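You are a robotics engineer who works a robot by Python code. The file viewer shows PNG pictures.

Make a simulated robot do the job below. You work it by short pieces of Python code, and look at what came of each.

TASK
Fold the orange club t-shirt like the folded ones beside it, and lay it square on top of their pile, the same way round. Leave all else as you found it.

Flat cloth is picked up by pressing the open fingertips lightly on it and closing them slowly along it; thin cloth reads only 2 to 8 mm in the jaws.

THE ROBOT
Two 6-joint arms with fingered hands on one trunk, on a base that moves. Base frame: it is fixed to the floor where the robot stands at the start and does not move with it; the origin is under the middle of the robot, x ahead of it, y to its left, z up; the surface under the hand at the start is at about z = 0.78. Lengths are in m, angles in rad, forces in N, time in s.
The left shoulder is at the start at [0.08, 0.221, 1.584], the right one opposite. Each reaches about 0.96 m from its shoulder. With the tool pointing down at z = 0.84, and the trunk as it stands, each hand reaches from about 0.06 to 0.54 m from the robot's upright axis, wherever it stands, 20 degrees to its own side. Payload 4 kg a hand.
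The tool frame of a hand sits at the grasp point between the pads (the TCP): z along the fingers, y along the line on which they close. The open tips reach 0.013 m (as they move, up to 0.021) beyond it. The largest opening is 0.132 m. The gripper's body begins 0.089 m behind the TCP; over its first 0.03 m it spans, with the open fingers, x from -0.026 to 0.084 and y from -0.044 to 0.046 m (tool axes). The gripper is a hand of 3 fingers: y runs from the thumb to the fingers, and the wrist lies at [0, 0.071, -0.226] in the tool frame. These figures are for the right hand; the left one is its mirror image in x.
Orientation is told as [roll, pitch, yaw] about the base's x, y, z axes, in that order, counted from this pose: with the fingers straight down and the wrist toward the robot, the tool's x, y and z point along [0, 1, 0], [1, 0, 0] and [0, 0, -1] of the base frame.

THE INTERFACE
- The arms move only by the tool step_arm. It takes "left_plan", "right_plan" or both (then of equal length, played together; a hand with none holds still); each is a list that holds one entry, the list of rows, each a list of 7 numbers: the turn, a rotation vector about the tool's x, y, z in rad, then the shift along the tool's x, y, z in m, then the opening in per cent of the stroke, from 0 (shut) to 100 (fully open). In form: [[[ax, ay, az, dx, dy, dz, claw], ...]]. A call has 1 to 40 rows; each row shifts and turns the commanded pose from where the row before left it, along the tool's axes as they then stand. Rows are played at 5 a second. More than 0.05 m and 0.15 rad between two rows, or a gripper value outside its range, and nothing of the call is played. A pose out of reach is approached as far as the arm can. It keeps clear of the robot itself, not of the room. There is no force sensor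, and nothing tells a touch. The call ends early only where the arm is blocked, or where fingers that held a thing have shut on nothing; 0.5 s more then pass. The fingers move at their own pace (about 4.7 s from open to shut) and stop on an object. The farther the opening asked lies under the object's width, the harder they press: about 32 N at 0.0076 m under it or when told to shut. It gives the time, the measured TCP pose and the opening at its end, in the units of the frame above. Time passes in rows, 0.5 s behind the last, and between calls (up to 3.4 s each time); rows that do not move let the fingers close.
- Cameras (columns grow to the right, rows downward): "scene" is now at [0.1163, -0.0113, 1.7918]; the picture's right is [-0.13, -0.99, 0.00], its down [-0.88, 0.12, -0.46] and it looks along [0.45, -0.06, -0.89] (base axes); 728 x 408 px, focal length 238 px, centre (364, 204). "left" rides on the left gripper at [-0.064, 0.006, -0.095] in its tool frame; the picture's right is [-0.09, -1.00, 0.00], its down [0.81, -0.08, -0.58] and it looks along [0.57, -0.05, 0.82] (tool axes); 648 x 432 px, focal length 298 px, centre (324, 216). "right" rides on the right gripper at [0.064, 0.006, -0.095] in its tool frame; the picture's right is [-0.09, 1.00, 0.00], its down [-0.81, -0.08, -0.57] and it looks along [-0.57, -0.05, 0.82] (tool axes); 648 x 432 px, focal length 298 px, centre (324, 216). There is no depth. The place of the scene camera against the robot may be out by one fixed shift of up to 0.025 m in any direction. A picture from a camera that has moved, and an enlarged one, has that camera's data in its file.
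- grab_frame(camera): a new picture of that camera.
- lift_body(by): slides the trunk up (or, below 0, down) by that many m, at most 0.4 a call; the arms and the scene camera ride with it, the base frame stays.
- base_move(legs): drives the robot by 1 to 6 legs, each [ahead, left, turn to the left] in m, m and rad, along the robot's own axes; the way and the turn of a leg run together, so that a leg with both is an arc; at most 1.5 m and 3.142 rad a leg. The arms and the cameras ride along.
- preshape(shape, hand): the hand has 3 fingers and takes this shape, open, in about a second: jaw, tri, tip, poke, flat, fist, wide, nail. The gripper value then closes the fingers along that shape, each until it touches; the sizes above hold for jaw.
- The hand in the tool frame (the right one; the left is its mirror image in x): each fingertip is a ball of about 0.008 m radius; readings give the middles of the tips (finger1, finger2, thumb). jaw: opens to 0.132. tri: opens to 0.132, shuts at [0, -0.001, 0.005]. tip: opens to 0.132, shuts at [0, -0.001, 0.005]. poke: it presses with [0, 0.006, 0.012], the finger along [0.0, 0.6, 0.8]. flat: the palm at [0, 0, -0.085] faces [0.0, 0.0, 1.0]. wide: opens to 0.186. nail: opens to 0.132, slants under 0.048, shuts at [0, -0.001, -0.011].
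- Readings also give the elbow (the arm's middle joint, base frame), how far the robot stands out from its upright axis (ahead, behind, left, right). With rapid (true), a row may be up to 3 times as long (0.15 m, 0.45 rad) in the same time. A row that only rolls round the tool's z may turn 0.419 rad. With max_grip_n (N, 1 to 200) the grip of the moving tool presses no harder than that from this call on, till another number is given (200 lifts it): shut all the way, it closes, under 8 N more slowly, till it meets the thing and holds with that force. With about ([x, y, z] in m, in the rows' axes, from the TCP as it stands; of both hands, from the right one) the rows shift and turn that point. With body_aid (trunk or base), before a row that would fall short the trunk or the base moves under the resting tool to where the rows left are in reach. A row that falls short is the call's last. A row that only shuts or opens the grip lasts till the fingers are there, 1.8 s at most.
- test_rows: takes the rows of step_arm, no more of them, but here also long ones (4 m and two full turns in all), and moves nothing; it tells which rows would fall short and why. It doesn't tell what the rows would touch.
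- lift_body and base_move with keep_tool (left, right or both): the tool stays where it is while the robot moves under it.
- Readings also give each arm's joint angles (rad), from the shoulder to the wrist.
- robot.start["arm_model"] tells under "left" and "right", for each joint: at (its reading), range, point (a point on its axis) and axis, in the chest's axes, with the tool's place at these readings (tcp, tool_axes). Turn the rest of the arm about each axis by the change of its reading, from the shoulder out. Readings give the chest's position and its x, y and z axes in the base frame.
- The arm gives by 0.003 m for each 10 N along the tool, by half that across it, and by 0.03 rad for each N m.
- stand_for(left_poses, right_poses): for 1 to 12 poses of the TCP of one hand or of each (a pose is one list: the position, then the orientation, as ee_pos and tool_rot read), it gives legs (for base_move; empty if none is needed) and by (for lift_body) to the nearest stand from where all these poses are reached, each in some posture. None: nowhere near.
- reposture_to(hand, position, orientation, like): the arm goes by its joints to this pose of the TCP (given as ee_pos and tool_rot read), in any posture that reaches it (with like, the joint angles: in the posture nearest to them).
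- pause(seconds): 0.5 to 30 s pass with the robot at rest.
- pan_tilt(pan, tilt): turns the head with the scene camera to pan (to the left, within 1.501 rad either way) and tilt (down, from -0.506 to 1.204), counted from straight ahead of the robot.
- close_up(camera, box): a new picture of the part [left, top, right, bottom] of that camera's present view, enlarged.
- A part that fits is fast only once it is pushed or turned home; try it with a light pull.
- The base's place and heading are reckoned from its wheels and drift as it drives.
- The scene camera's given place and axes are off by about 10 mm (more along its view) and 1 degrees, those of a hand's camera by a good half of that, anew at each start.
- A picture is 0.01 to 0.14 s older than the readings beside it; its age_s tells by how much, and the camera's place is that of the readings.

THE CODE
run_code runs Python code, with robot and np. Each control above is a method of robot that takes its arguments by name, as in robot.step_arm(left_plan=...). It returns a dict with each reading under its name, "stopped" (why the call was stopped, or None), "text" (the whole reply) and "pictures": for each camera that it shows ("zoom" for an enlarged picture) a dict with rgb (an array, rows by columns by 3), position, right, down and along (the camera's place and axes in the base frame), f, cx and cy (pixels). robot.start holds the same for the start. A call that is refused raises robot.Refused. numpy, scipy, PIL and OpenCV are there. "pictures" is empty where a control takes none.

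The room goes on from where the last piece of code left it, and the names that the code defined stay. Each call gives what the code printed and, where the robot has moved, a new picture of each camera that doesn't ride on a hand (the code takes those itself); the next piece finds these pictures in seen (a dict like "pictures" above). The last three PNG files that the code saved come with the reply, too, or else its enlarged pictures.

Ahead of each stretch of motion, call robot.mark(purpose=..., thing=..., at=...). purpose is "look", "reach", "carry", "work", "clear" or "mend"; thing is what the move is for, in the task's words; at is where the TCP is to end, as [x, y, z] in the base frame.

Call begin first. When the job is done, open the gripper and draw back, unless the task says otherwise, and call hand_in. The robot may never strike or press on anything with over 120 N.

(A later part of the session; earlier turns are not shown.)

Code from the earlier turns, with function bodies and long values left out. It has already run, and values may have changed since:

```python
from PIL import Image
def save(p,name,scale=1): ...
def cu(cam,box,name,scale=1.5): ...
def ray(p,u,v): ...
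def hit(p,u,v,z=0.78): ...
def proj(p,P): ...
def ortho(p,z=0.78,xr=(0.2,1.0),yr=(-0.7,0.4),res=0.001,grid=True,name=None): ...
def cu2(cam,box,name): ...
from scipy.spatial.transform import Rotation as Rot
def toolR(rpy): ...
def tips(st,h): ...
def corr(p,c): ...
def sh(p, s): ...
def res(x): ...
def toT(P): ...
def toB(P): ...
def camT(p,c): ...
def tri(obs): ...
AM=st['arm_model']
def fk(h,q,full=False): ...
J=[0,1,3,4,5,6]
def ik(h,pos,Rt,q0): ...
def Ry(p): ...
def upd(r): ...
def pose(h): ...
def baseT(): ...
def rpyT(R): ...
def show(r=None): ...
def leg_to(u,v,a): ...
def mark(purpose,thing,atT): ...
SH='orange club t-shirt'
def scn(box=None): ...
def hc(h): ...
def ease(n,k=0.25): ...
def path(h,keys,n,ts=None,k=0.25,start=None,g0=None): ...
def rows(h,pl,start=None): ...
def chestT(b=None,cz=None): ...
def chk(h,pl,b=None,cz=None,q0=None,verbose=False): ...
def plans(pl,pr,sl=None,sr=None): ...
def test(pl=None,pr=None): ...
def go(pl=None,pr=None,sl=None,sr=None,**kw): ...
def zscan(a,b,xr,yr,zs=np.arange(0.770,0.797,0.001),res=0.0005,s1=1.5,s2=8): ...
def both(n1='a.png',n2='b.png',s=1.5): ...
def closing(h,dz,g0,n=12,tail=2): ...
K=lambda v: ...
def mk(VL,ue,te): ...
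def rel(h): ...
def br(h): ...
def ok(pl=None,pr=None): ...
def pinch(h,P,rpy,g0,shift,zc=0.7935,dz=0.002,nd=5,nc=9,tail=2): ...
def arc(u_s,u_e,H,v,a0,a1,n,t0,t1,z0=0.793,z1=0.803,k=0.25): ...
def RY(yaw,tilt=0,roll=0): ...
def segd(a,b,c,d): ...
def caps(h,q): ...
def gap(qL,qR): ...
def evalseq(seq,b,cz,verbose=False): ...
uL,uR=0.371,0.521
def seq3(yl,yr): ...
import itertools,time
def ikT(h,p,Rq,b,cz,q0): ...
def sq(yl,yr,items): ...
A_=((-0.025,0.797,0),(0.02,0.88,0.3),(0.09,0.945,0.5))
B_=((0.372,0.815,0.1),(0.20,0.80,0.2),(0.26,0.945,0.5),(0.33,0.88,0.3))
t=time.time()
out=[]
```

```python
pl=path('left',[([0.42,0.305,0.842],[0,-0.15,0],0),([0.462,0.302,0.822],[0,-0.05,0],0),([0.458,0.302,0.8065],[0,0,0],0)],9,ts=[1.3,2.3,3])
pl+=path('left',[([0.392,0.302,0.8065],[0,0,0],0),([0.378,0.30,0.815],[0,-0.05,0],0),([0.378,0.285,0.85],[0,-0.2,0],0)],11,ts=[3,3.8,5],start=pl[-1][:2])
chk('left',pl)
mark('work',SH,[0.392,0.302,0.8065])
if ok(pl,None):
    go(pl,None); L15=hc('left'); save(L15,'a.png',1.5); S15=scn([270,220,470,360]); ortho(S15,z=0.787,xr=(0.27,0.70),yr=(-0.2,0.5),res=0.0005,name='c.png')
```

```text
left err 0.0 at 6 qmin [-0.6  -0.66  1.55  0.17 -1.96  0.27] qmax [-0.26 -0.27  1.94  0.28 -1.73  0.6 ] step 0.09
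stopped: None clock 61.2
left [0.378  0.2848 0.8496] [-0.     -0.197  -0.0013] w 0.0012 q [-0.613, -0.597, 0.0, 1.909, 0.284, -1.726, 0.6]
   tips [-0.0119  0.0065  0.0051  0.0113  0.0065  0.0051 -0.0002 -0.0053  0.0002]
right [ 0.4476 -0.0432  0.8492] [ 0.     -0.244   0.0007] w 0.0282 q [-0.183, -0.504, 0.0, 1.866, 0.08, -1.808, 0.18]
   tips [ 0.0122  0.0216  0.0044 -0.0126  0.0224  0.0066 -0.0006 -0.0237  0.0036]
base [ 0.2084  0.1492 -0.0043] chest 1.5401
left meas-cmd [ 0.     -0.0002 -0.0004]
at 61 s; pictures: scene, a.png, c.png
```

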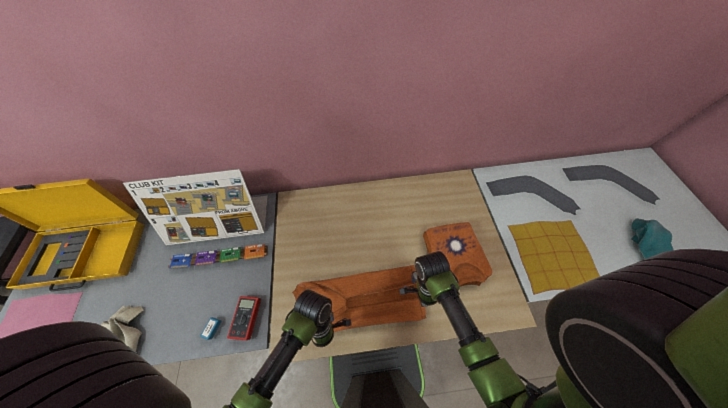

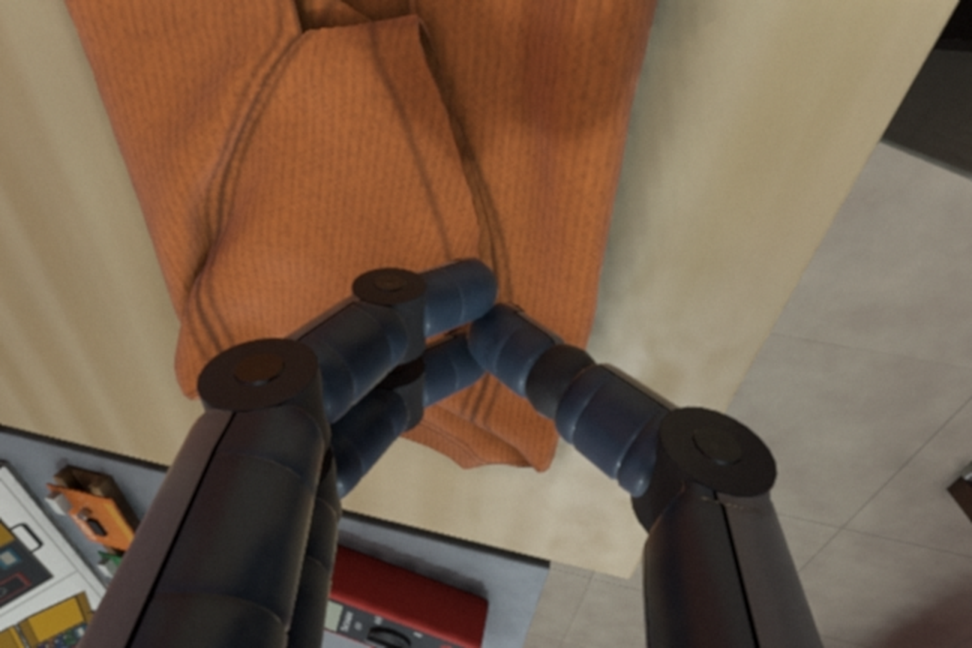

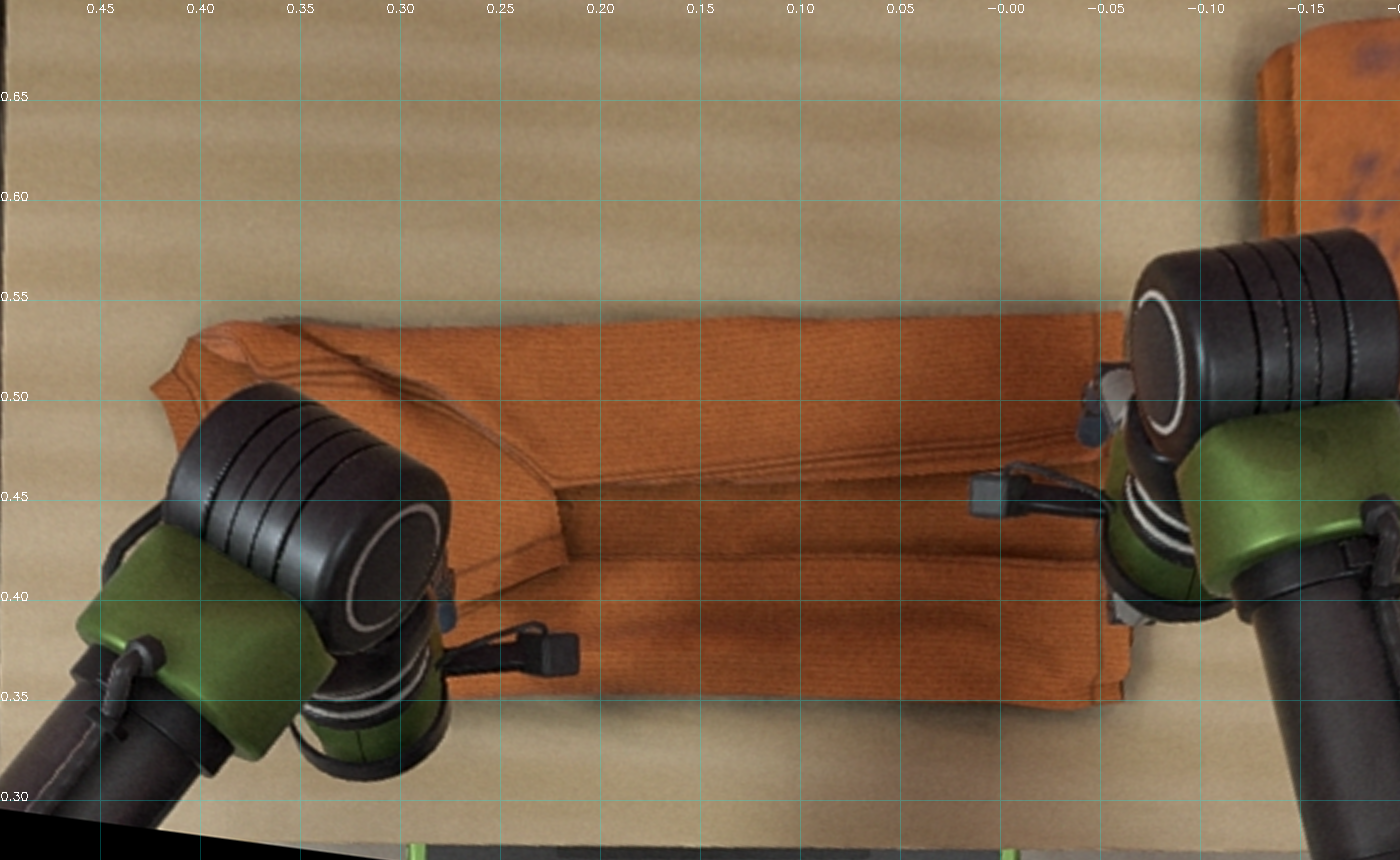

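```python
def here(p,Rq,b):
    """pose given for stand b -> same robot-relative pose at the present stand"""
    c=baseT(); Rz=Rot.from_euler('z',c[2]-b[2]).as_matrix()
    return Rz@(np.array(p)-[b[0],b[1],0])+[c[0],c[1],0], Rz@Rq
Y=np.radians(65); bA=(0.125,-0.17,np.radians(40)); bB=(0.125,0.06,np.radians(40))
uL,uR=0.371,0.518
def trial(items,b,pre=()):
    P={'left':[],'right':[]}
    for h,u in(('left',uL),('right',uR)):
        for v,z,t,g in items: P[h].append(here([u,v,z],RY(Y,t),b)+(g,))
    return P
A=trial([(-0.026,0.88,0.28,35),(-0.026,0.83,0.1,35),(-0.026,0.795,0,35),(0.0,0.87,0.3,0),(0.07,0.94,0.5,0)],bA)
B=trial([(0.30,0.94,0.5,0),(0.35,0.87,0.3,0),(0.375,0.815,0.1,0),(0.40,0.82,0.1,25),(0.3,0.87,0.3,25),(0.20,0.80,0.2,30)],bB)
print(robot.test_rows(**plans(A['left']+B['left'],A['right']+B['right']))['text'])
for (pL,RL,_),(pR,RR,_) in zip(A['left']+B['left'],A['right']+B['right']):
    qL,e1=ikT('left',pL,RL,None,None,[-.3,0.1,0,1.3,0,-1.7,0.3]); qR,e2=ikT('right',pR,RR,None,None,[-.3,0.1,0,1.3,0,-1.7,0.3]); print(pL,qL[J].round(2),qR[J].round(2),round(e1+e2,3),round(gap(qL,qR),3))
```

```text
right hand would fall short: row 9, 10, 11 (row 9: the arm is stretched; short by 0.018 m and 0.0 rad; another posture of the arm reaches the last pose; with body_aid the robot looks for a place from which the rows are in reach)
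left fingertips at the last pose, as now bent (base frame): [[0.499, -0.088, 0.796], [0.497, -0.064, 0.796], [0.486, -0.077, 0.798]]
right fingertips at the last pose, as now bent (base frame): [[0.584, -0.191, 0.8], [0.586, -0.215, 0.799], [0.54, -0.206, 0.792]]
[0.4892 0.1002 0.88  ] [-0.9  -0.11  1.66  0.41 -1.65  1.35] [-0.25 -0.12  1.67 -0.08 -1.96 -0.2 ] 0.0 0.022
[0.4892 0.1002 0.83  ] [-0.78 -0.05  1.43  0.56 -1.61  1.17] [-0.27  0.02  1.35 -0.1  -1.97 -0.17] 0.0 0.022
[0.4892 0.1002 0.795 ] [-0.72  0.02  1.23  0.63 -1.58  1.05] [-0.28  0.14  1.09 -0.1  -1.92 -0.15] 0.0 0.022
[0.506 0.12  0.87 ] [-0.83 -0.12  1.64  0.38 -1.64  1.27] [-0.29 -0.07  1.59 -0.06 -1.92 -0.15] 0.0 0.022
[0.5512 0.1735 0.94  ] [-0.75 -0.19  1.9   0.19 -1.78  1.22] [-0.38 -0.05  1.76 -0.01 -1.91 -0.06] 0.0 0.022
[0.5512 0.1735 0.94  ] [-0.75 -0.19  1.9   0.19 -1.78  1.22] [-0.38 -0.05  1.76 -0.01 -1.91 -0.06] 0.0 0.022
[0.5835 0.2116 0.87  ] [-0.47 -0.11  1.63  0.32 -1.77  0.93] [-0.44  0.22  1.24  0.   -1.86  0.  ] 0.0 0.022
[0.5996 0.2307 0.815 ] [-0.31  0.04  1.29  0.4  -1.78  0.74] [-0.46  0.67  0.32  0.01 -1.59  0.02] 0.0 0.022
[0.6158 0.2498 0.82  ] [-0.25  0.07  1.27  0.38 -1.81  0.69] [-0.48  0.74  0.21  0.02 -1.53  0.03] 0.01 0.014
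[0.5512 0.1735 0.87  ] [-0.62 -0.13  1.65  0.35 -1.72  1.08] [-0.39  0.09  1.41 -0.02 -1.9  -0.05] 0.0 0.022
[0.4866 0.0971 0.8   ] [-0.86 -0.04  1.34  0.48 -1.47  1.2 ] [-0.26 -0.02  1.33 -0.09 -1.79 -0.18] 0.0 0.022
at 61 s; pictures: scene
```

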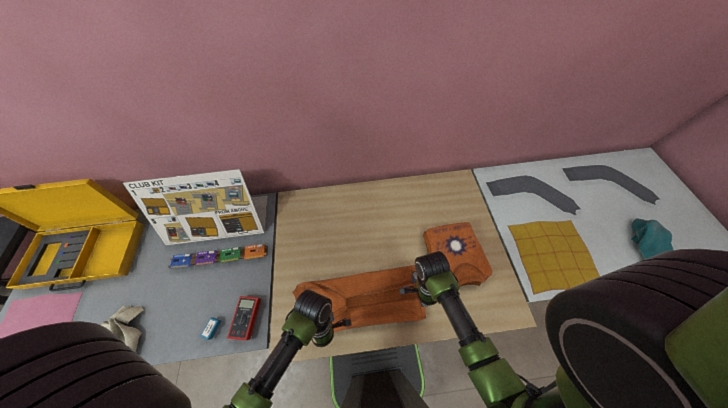

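```python
bB=(0.125,0.10,np.radians(40))
a,b=A['left'][0],A['right'][0]
pl=path('left',[([0.42,0.21,0.878],RY(0.2,0.28),35),(a[0],a[1],35)],12); pr=path('right',[([0.53,-0.03,0.878],RY(0.2,0.28),35),(b[0],b[1],35)],12)
QL=chk('left',pl); QR=chk('right',pr); print(min(gap(x,y) for x,y in zip(QL,QR)))
mark('reach',SH,[uL,-0.026,0.797])
if ok(pl,pr):
    go(pl,pr)
    Sx=scn([270,220,520,360]); ortho(Sx,z=0.787,xr=(0.27,0.72),yr=(-0.4,0.5),res=0.0007,name='a.png')
    r=upd(robot.base_move(legs=[leg_to(*bA)])); show(r)
    L16,R16=both('b.png','c.png')
```

```text
left err 0.0 at 9 qmin [-0.9  -0.59  1.66  0.29 -1.74  0.63] qmax [-0.62 -0.11  1.94  0.41 -1.65  1.35] step 0.11
right err 0.0 at 9 qmin [-0.25 -0.49  1.67 -0.08 -1.96 -0.2 ] qmax [-0.17 -0.12  1.88  0.07 -1.83  0.16] step 0.04
0.02109082205074356
stopped: None clock 64.9
left [0.4898 0.0999 0.8789] [ 0.004  -0.283   0.4317] w 0.0468 q [-0.908, -0.115, 0.0, 1.658, 0.405, -1.639, 1.353]
   tips [-0.0117  0.0307  0.0052  0.0119  0.0302  0.0054 -0.0002 -0.032   0.0039]
right [0.601  0.0043 0.8806] [-0.002  -0.278   0.4297] w 0.045 q [-0.257, -0.133, 0.0, 1.679, -0.08, -1.96, -0.19]
   tips [ 0.0123  0.0311  0.0059 -0.0129  0.0309  0.0062 -0.0004 -0.032   0.0037]
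base [ 0.2084  0.1492 -0.0043] chest 1.5401
left meas-cmd [ 0.0006 -0.0003 -0.0011]
right meas-cmd [-0.0003 -0.0009  0.0006]
stopped: None clock 67.4
left [ 0.3703 -0.0389  0.8791] [ 0.002  -0.279   1.1227] w 0.0468 q [-0.906, -0.115, 0.0, 1.66, 0.405, -1.641, 1.351]
   tips [-0.0117  0.0307  0.0052  0.0119  0.0302  0.0054 -0.0002 -0.032   0.0039]
right [ 0.5169 -0.0413  0.8804] [-0.002  -0.276   1.1217] w 0.045 q [-0.258, -0.131, 0.0, 1.677, -0.079, -1.96, -0.19]
   tips [ 0.0123  0.0311  0.0059 -0.0129  0.0309  0.0062 -0.0004 -0.032   0.0037]
base [ 0.1219 -0.1839  0.6907] chest 1.5401
at 67 s; pictures: scene, a.png, b.png, c.png
```

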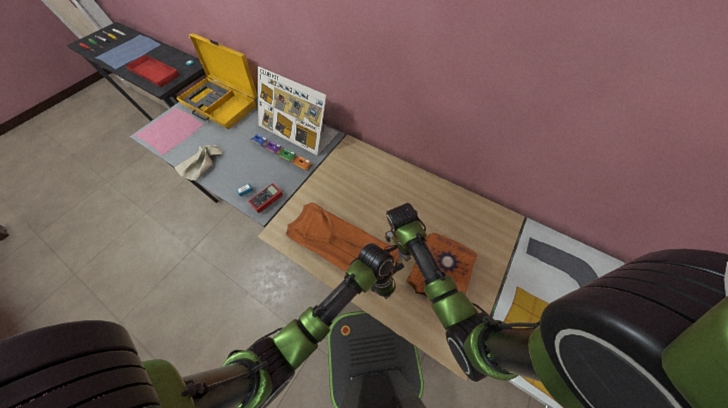

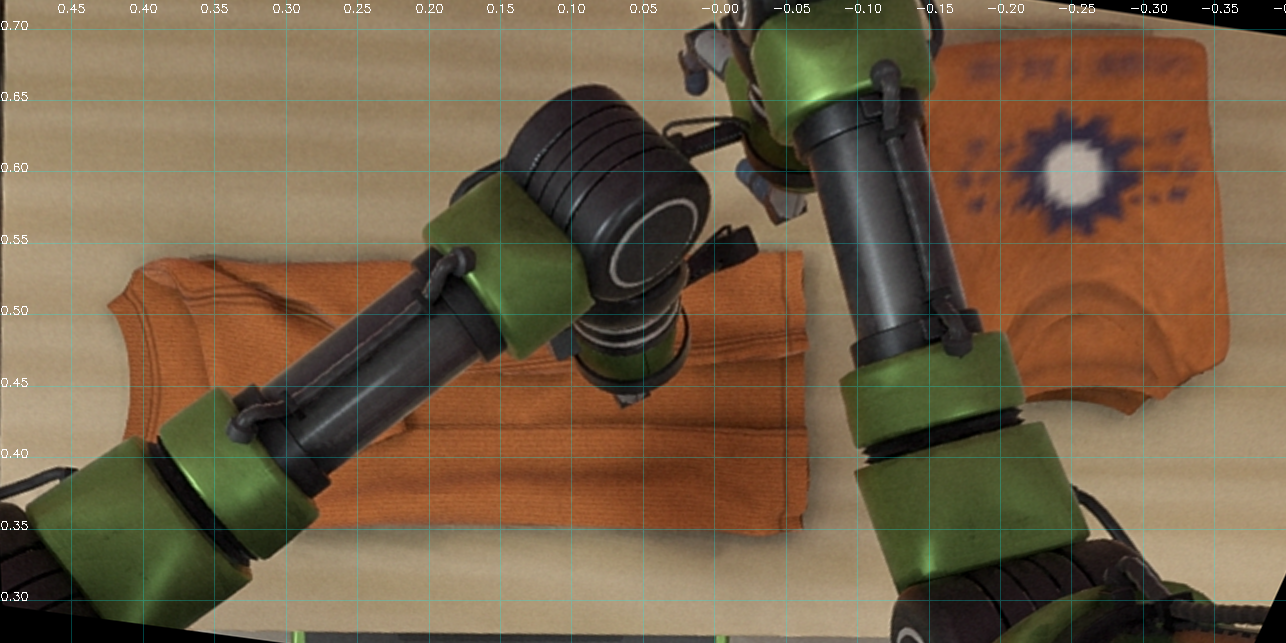

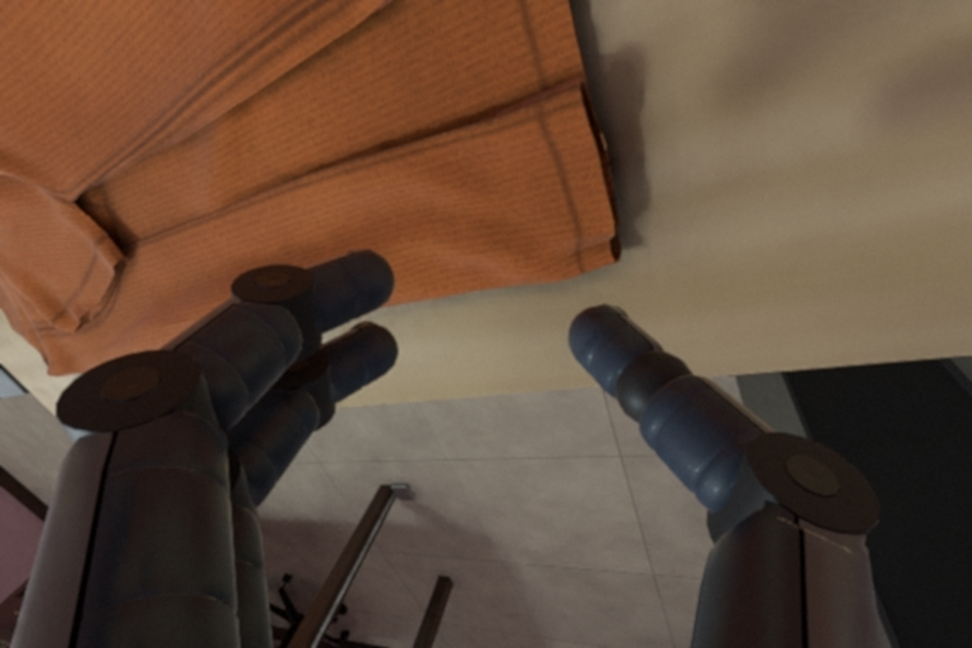

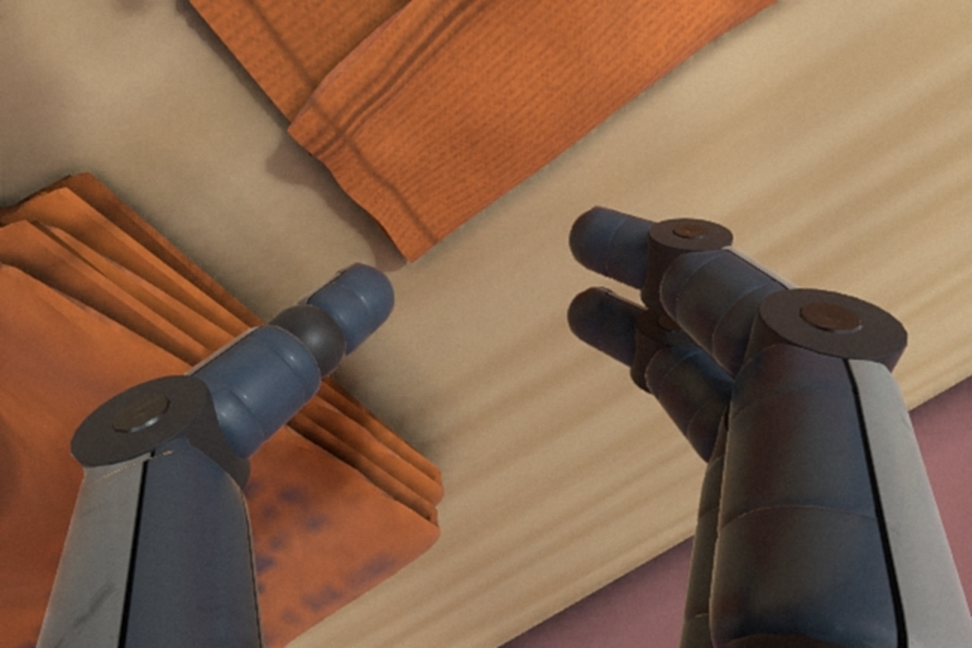

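```python
ims=[ortho(p,0.788,(0.26,0.62),(-0.16,0.12),0.0005) for p in(L16,R16)]
Image.fromarray(np.hstack(ims)).save('a.png')
S16=scn([250,170,500,330]); ortho(S16,z=0.787,xr=(0.22,0.75),yr=(-0.4,0.55),res=0.0007,name='b.png');
```

```text
at 67 s; pictures: a.png, b.png
```

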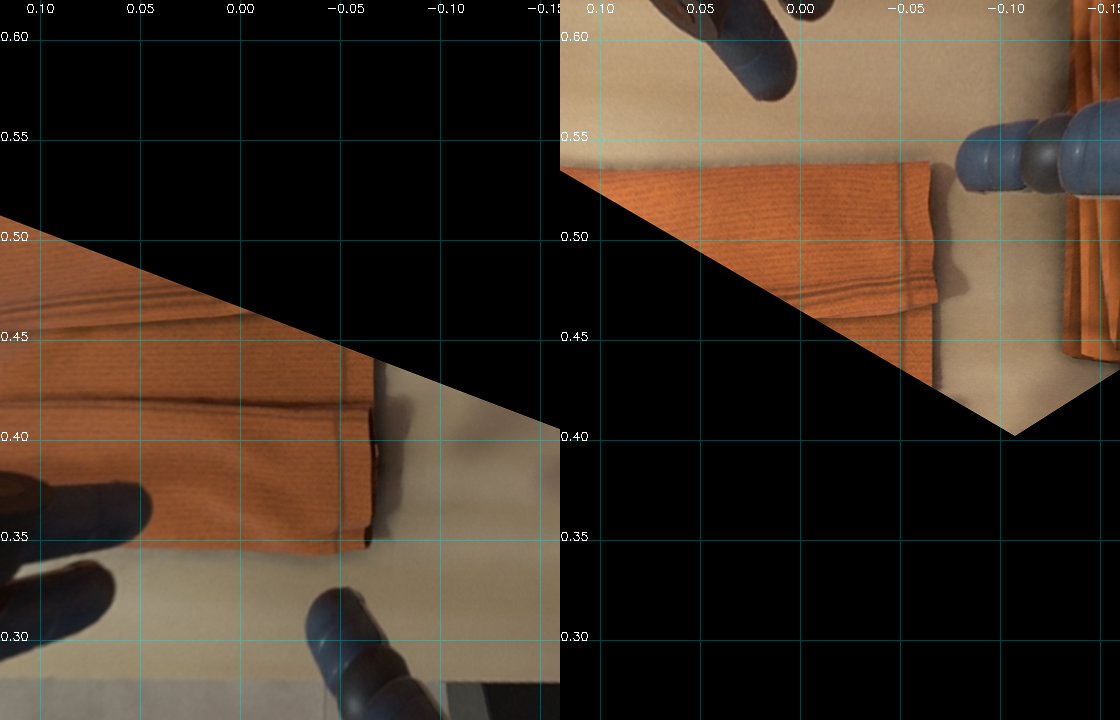

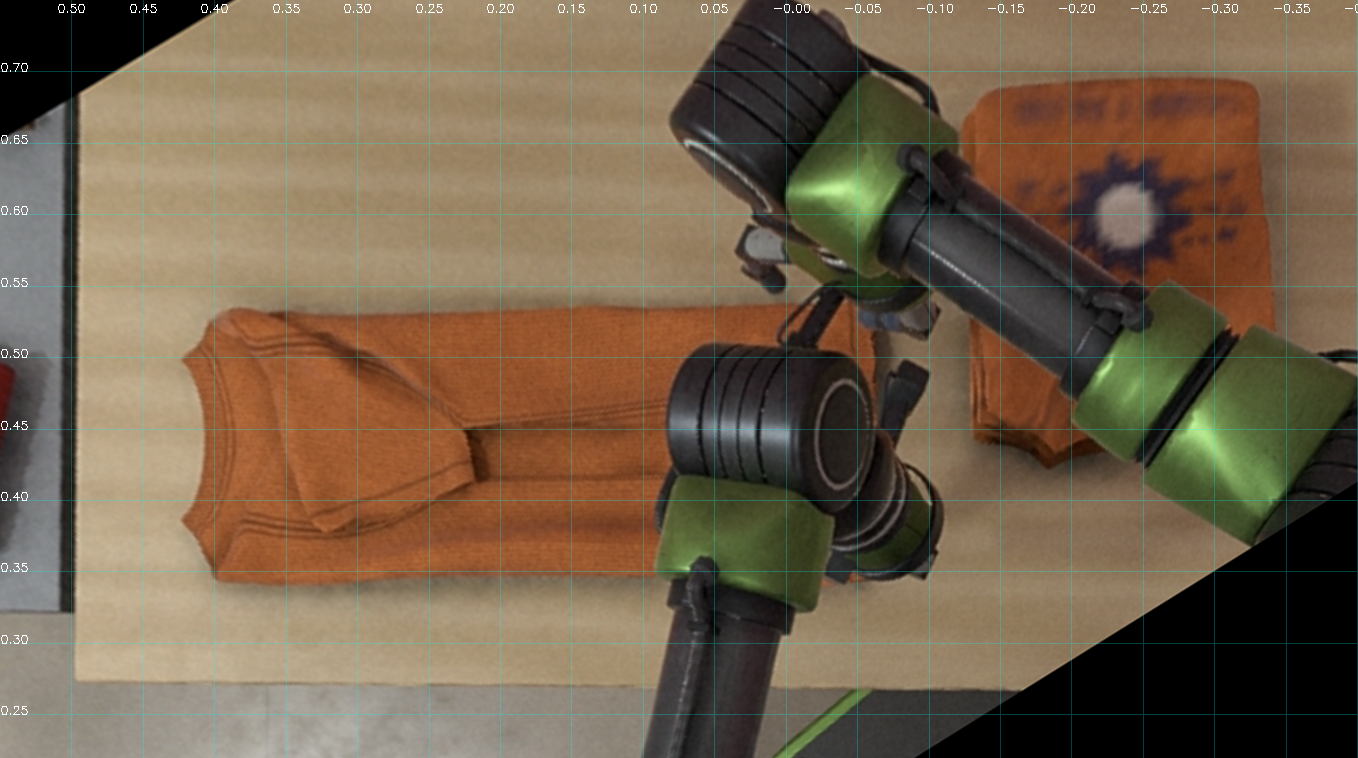

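```python
uL,uR=0.369,0.515
yv=np.array([np.cos(Y),np.sin(Y),0])
def pinch2(h,P,Rq,g0,shift,zc,dz,nd=8,nc=12,tail=3,mid=None):
    pl=path(h,([mid] if mid else [])+[([P[0],P[1],zc],Rq,g0)],nd); p,Rr,_=pl[-1]
    pl.append((p,Rr,g0))
    for i in range(nc+tail):
        t=min(1,(i+1)/nc); ts=min(1,max(0,i/nc))
        pl.append((p+np.array(shift)*ts+[0,0,-dz*t],Rr,g0*(1-t)))
    return pl
pl=pinch2('left',(uL,-0.027),RY(Y,0.025),35,0.008*yv,0.7965,0.0035,mid=([uL,-0.028,0.825],RY(Y,0.09),35))
pr=pinch2('right',(uR,-0.027),RY(Y,0.025),35,0.008*yv,0.7965,0.0035,mid=([uR,-0.028,0.825],RY(Y,0.09),35))
QL=chk('left',pl); QR=chk('right',pr); print(min(gap(x,y) for x,y in zip(QL,QR)))
mark('reach',SH,pl[-1][0])
if ok(pl,pr):
    go(pl,pr); L17,R17=both()
```

```text
left err 0.0 at 4 qmin [-0.88 -0.11  1.24  0.42 -1.65  1.03] qmax [-0.68  0.02  1.64  0.6  -1.58  1.33] step 0.06
right err 0.0 at 0 qmin [-0.31 -0.11  1.04 -0.09 -1.97 -0.19] qmax [-0.26  0.17  1.65 -0.08 -1.88 -0.14] step 0.09
0.021668155879540022
stopped: None clock 75.3
left [ 0.3725 -0.0216  0.7954] [-0.003  -0.031   1.1367] w 0.0081 q [-0.684, 0.003, 0.0, 1.253, 0.597, -1.573, 1.037]
   tips [-0.0119  0.0073  0.0033  0.012   0.005   0.0015  0.0002 -0.0058 -0.0007]
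right [ 0.5182 -0.0216  0.7948] [-0.     -0.031   1.1357] w 0.0099 q [-0.314, 0.162, 0.0, 1.058, -0.087, -1.881, -0.131]
   tips [ 0.0117  0.007   0.0028 -0.0122  0.0073  0.003   0.0002 -0.007   0.0015]
base [ 0.122  -0.1844  0.6907] chest 1.5401
left meas-cmd [ 0.0002 -0.0018  0.0024]
right meas-cmd [-0.0002 -0.0019  0.0018]
at 75 s; pictures: scene, a.png, b.png
```

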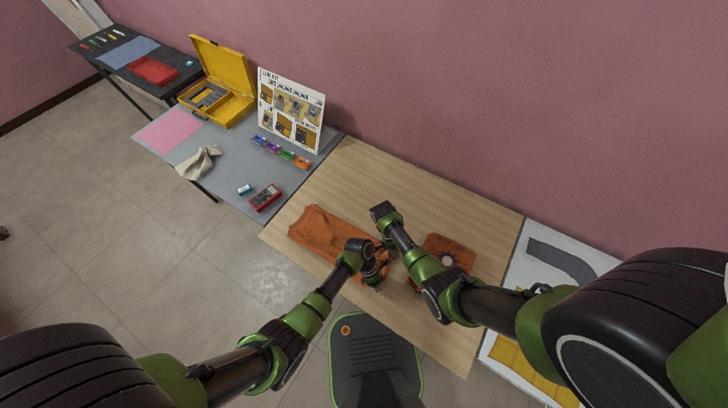

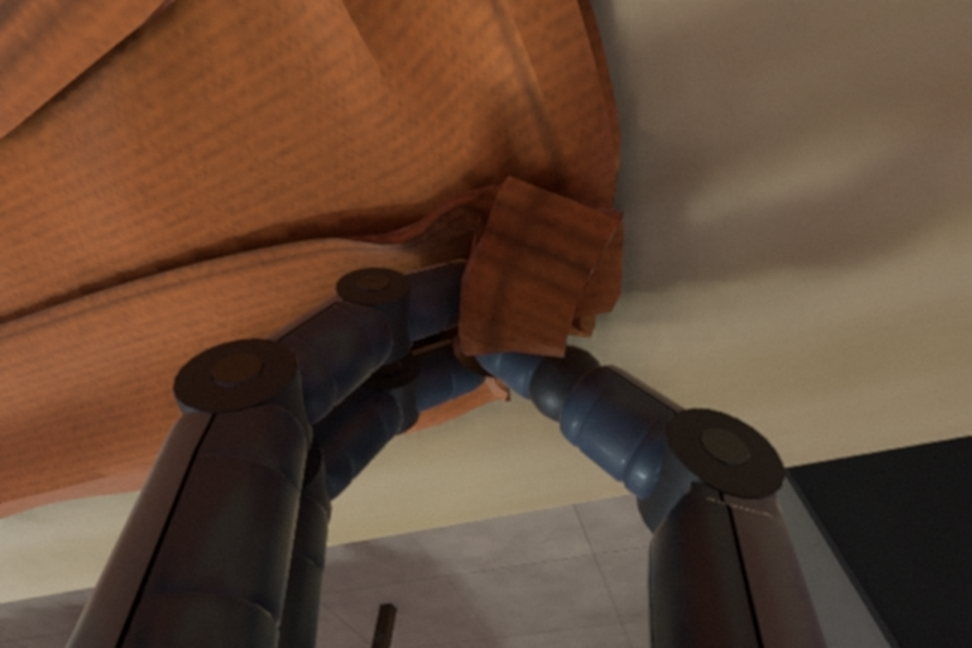

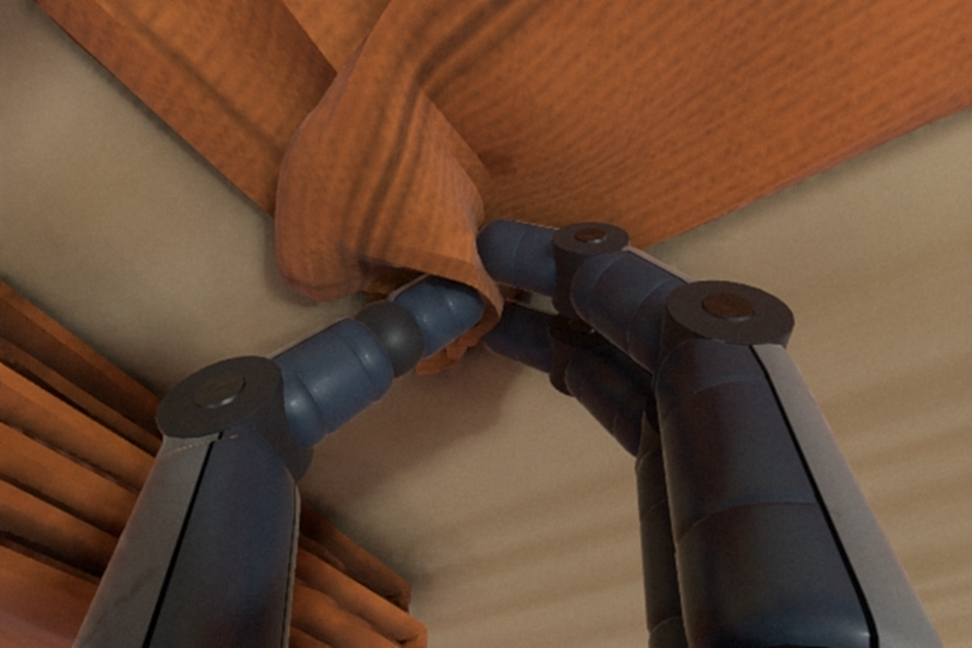

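```python
uL,uR=0.3715,0.519
K=lambda u:[([u,-0.012,0.83],RY(Y,0.13),0),([u,0.012,0.875],RY(Y,0.3),0)]
pl=path('left',K(uL),8); pr=path('right',K(uR),8); chk('left',pl); chk('right',pr)
mark('work',SH,[uL,0.375,0.815])
if ok(pl,pr):
    go(pl,pr); L18,R18=both(); z=cu('scene',[280,190,440,310],'c.png')
```

```text
left err 0.0 at 2 qmin [-0.75 -0.13  1.28  0.37 -1.68  1.05] qmax [-0.69 -0.    1.67  0.59 -1.59  1.21] step 0.07
right err 0.0 at 1 qmin [-0.33 -0.01  1.09 -0.09 -1.94 -0.14] qmax [-0.31  0.15  1.54 -0.05 -1.9  -0.12] step 0.09
stopped: None clock 77.4
left [0.3717 0.0127 0.8729] [ 0.     -0.295   1.1367] w 0.0078 q [-0.752, -0.134, 0.0, 1.66, 0.375, -1.669, 1.211]
   tips [-0.0119  0.0073  0.0033  0.012   0.005   0.0015 -0.0005 -0.0053 -0.0002]
right [0.5193 0.0122 0.874 ] [-0.     -0.295   1.1337] w 0.0096 q [-0.339, -0.012, 0.0, 1.536, -0.045, -1.923, -0.113]
   tips [ 0.0117  0.007   0.0028 -0.0122  0.0073  0.003   0.     -0.0062  0.0001]
base [ 0.1219 -0.1843  0.6907] chest 1.5401
left meas-cmd [ 0.0002  0.0007 -0.0021]
right meas-cmd [ 0.0003  0.0002 -0.001 ]
at 77 s; pictures: scene, a.png, b.png, c.png
```

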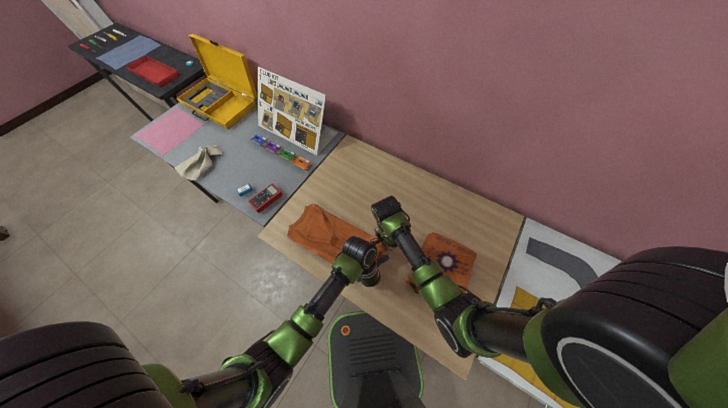

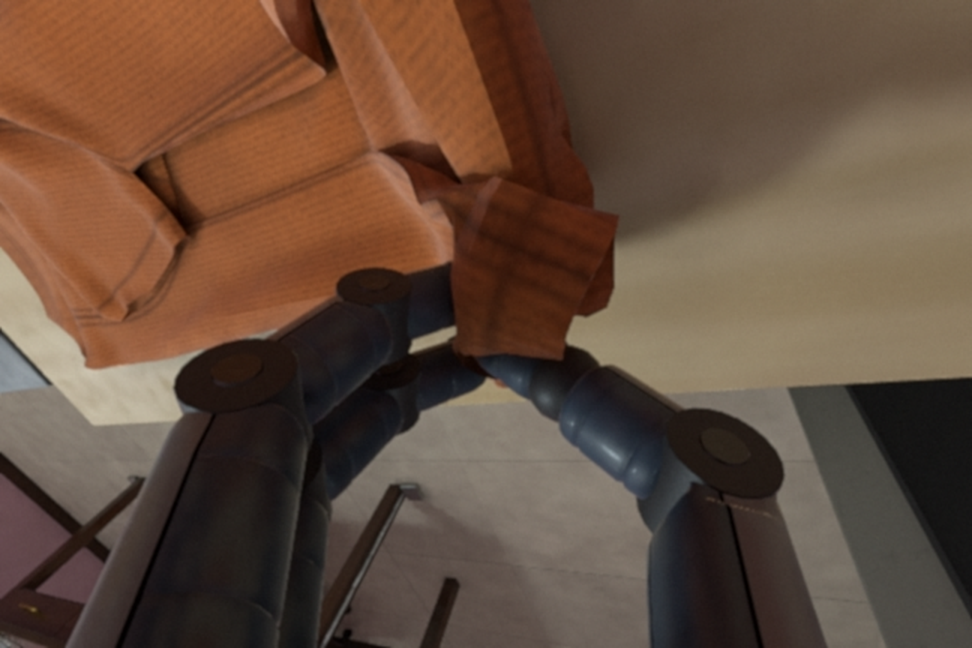

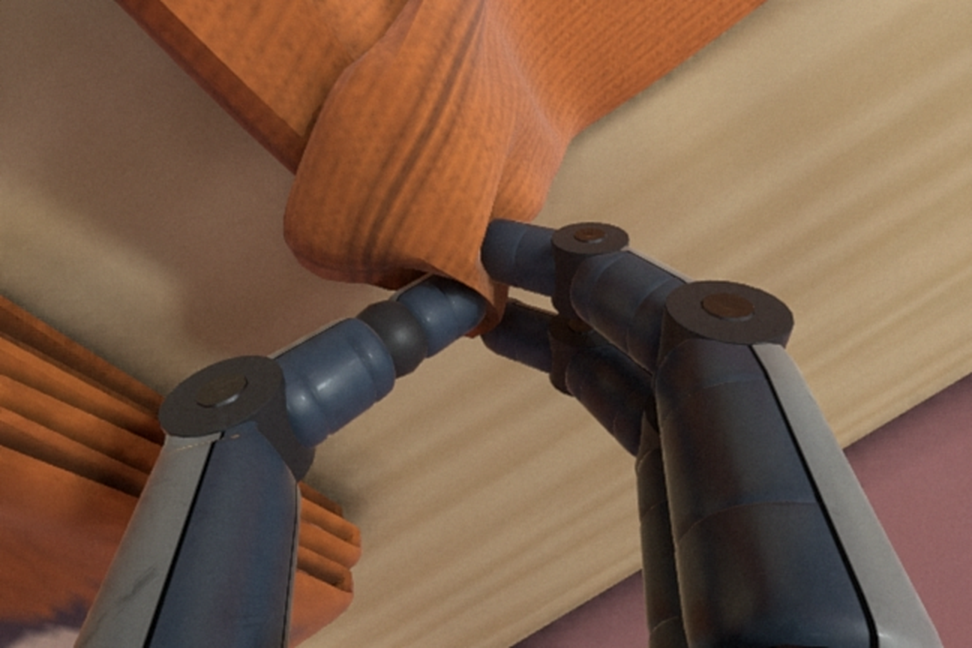

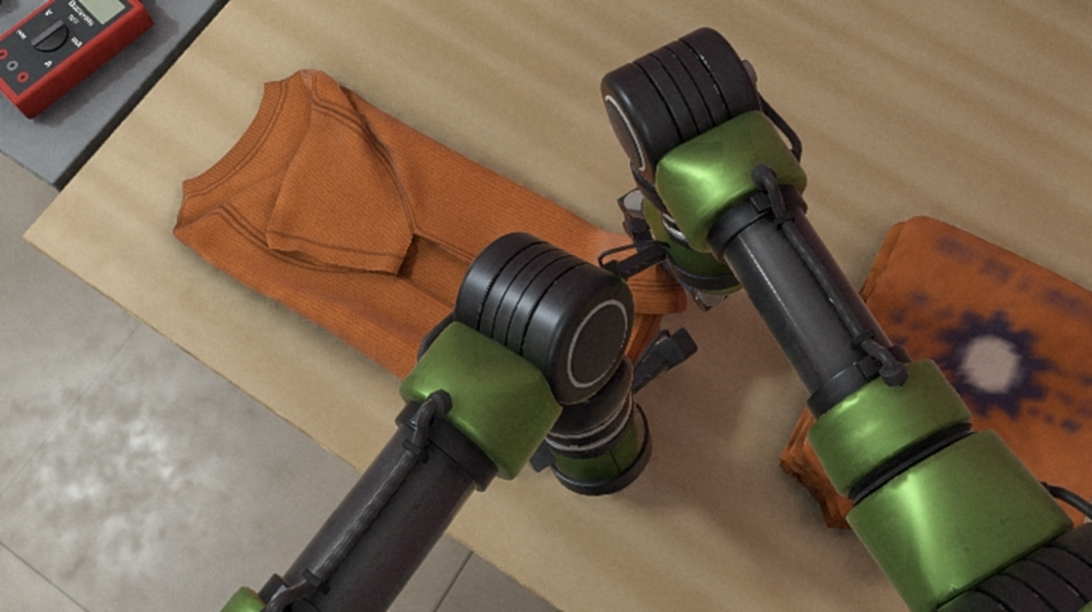

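```python
K=lambda u:[([u,0.028,0.906],RY(Y,0.42),0)]
pl=path('left',K(uL),4); pr=path('right',K(uR),4); chk('left',pl); chk('right',pr)
if ok(pl,pr):
    go(pl,pr)
    b=baseT(); r=upd(robot.base_move(legs=[leg_to(b[0],b[1]+0.213,b[2])])); show(r)
    L19,R19=both(); S19=scn([280,200,440,320]); save(S19,'c.png',1.5)
```

```text
left err 0.0 at 1 qmin [-0.78 -0.17  1.69  0.27 -1.71  1.22] qmax [-0.75 -0.14  1.79  0.35 -1.69  1.26] step 0.04
right err 0.0 at 1 qmin [-0.35 -0.06  1.56 -0.04 -1.93 -0.12] qmax [-0.34 -0.02  1.68 -0.03 -1.9  -0.1 ] step 0.04
stopped: None clock 78.8
left [0.3721 0.0279 0.9063] [ 0.004  -0.422   1.1317] w 0.0078 q [-0.794, -0.171, 0.0, 1.787, 0.26, -1.705, 1.264]
   tips [-0.0119  0.0073  0.0033  0.012   0.005   0.0015 -0.0005 -0.0053 -0.0002]
right [0.5194 0.0286 0.9053] [-0.002  -0.421   1.1337] w 0.0093 q [-0.354, -0.061, 0.0, 1.676, -0.028, -1.89, -0.096]
   tips [ 0.0117  0.007   0.0028 -0.0122  0.0073  0.003   0.     -0.0062  0.0001]
base [ 0.1219 -0.1843  0.6907] chest 1.5401
left meas-cmd [ 0.0006 -0.0001  0.0003]
right meas-cmd [ 0.0004  0.0006 -0.0007]
stopped: None clock 81.4
left [0.3733 0.2436 0.9064] [ 0.003  -0.424   1.1357] w 0.0078 q [-0.794, -0.171, 0.0, 1.787, 0.26, -1.705, 1.264]
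   tips [-0.0119  0.0073  0.0033  0.012   0.005   0.0015 -0.0005 -0.0053 -0.0002]
right [0.5203 0.2447 0.9059] [-0.002  -0.421   1.1367] w 0.009 q [-0.354, -0.063, 0.0, 1.679, -0.028, -1.892, -0.096]
   tips [ 0.0117  0.007   0.0028 -0.0122  0.0073  0.003   0.     -0.0062  0.0001]
base [0.1243 0.0292 0.6907] chest 1.5401
at 82 s; pictures: scene, a.png, b.png, c.png
```

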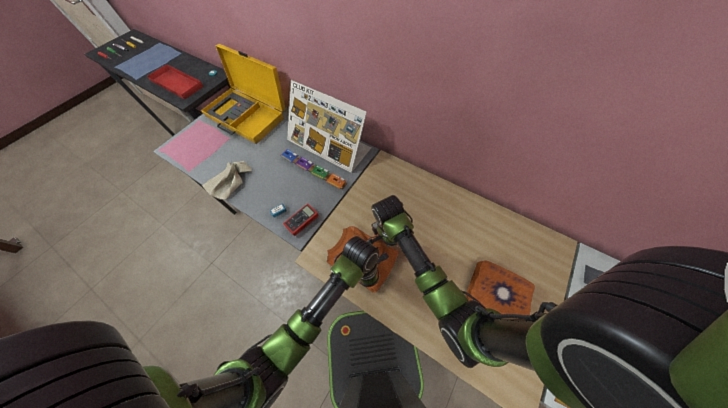

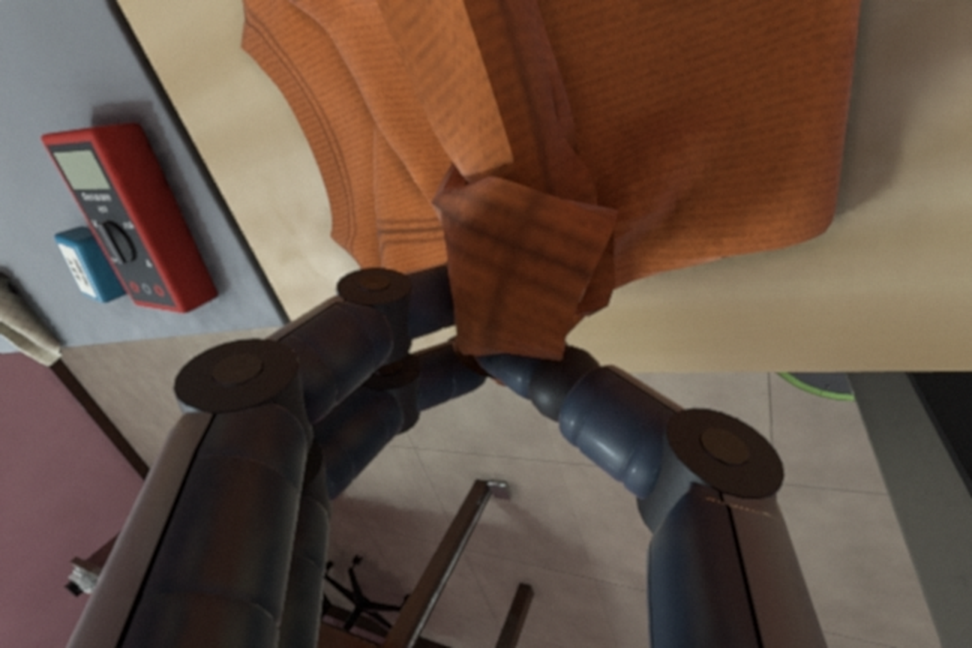

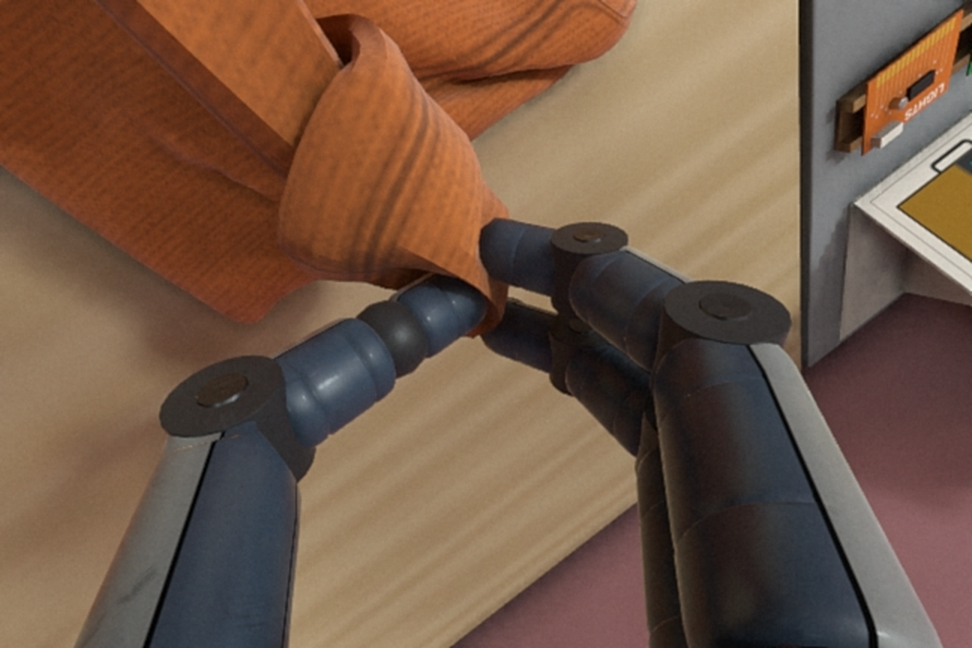

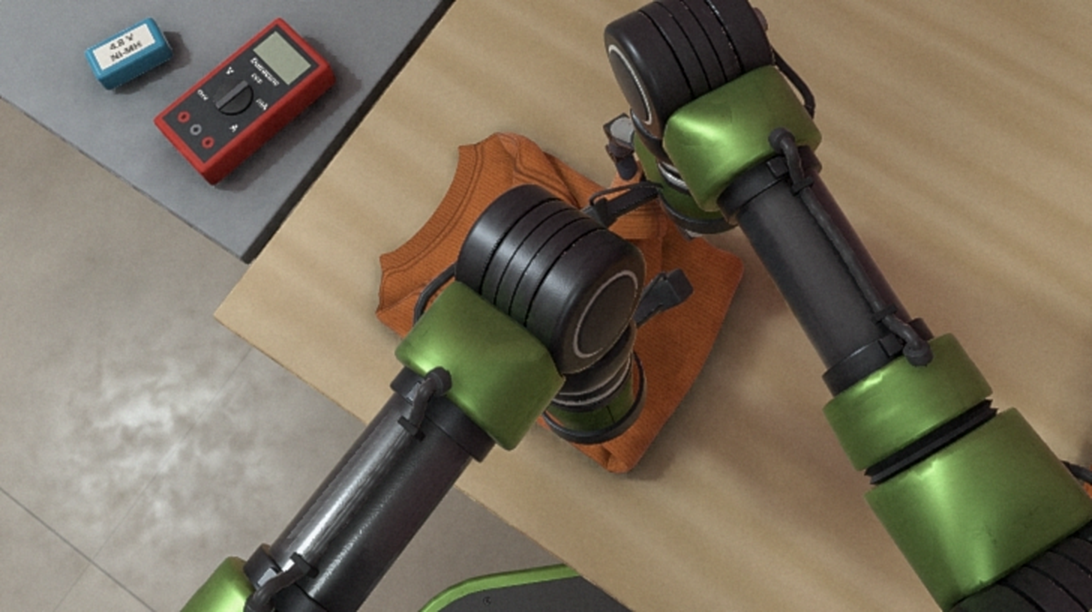

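```python
ims=[ortho(p,0.792,(0.28,0.60),(0.10,0.46),0.0006) for p in(S19,L19)]
Image.fromarray(np.hstack(ims)).save('a.png')
```

```text
at 82 s; pictures: a.png
```

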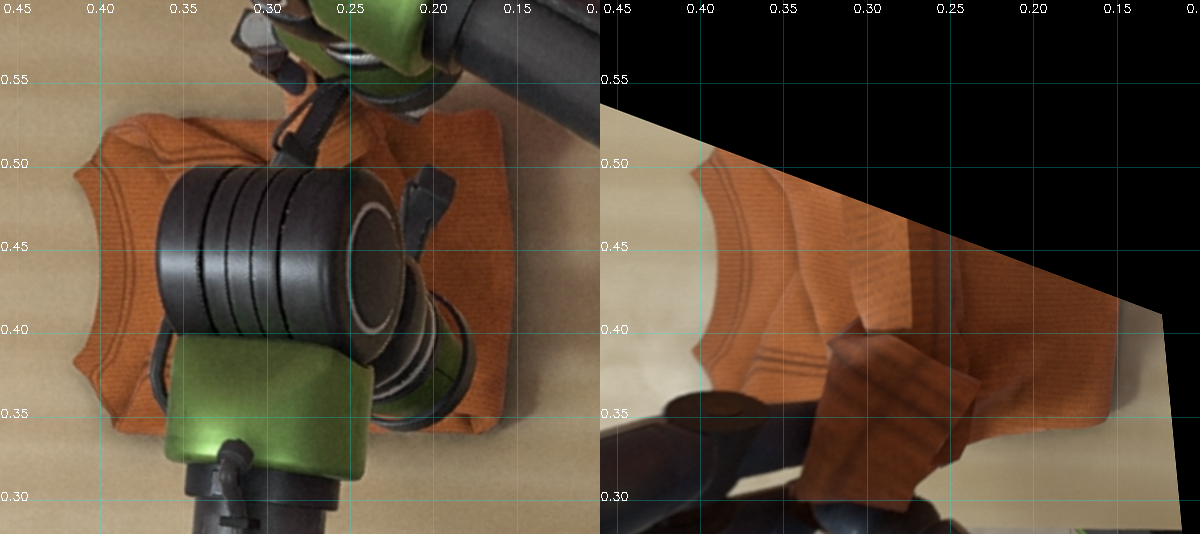

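```python
uL,uR=0.367,0.5145
K=lambda u:[([u+0.002,0.295,0.872],RY(Y,0.3),0),([u,0.342,0.824],RY(Y,0.12),0)]
pl=path('left',K(uL),10); pr=path('right',K(uR),10); chk('left',pl); chk('right',pr)
if ok(pl,pr):
    go(pl,pr); L20,R20=both(); S20=scn([280,200,440,320]); ortho(S20,0.792,(0.28,0.60),(0.10,0.46),0.0004,name='c.png')
```

```text
left err 0.0 at 7 qmin [-0.77 -0.17  1.36  0.27 -1.79  0.77] qmax [-0.32  0.    1.78  0.4  -1.72  1.24] step 0.07
right err 0.0 at 4 qmin [-0.47 -0.04  0.62 -0.03 -1.91 -0.09] qmax [-0.36  0.52  1.65  0.01 -1.72  0.02] step 0.18
stopped: None clock 84.0
left [0.3664 0.3429 0.8233] [ 0.     -0.117   1.1367] w 0.0078 q [-0.323, -0.009, 0.0, 1.37, 0.4, -1.784, 0.768]
   tips [-0.0119  0.0073  0.0033  0.012   0.005   0.0015 -0.0005 -0.0053 -0.0002]
right [0.5142 0.3429 0.8233] [-0.002  -0.119   1.1337] w 0.009 q [-0.471, 0.51, 0.0, 0.641, 0.014, -1.728, 0.03]
   tips [ 0.0117  0.007   0.0028 -0.0122  0.0073  0.003   0.     -0.0062  0.0001]
base [0.1243 0.0292 0.6907] chest 1.5401
left meas-cmd [-0.0006  0.0009 -0.0007]
right meas-cmd [-0.0003  0.0009 -0.0007]
at 85 s; pictures: scene, a.png, b.png, c.png
```

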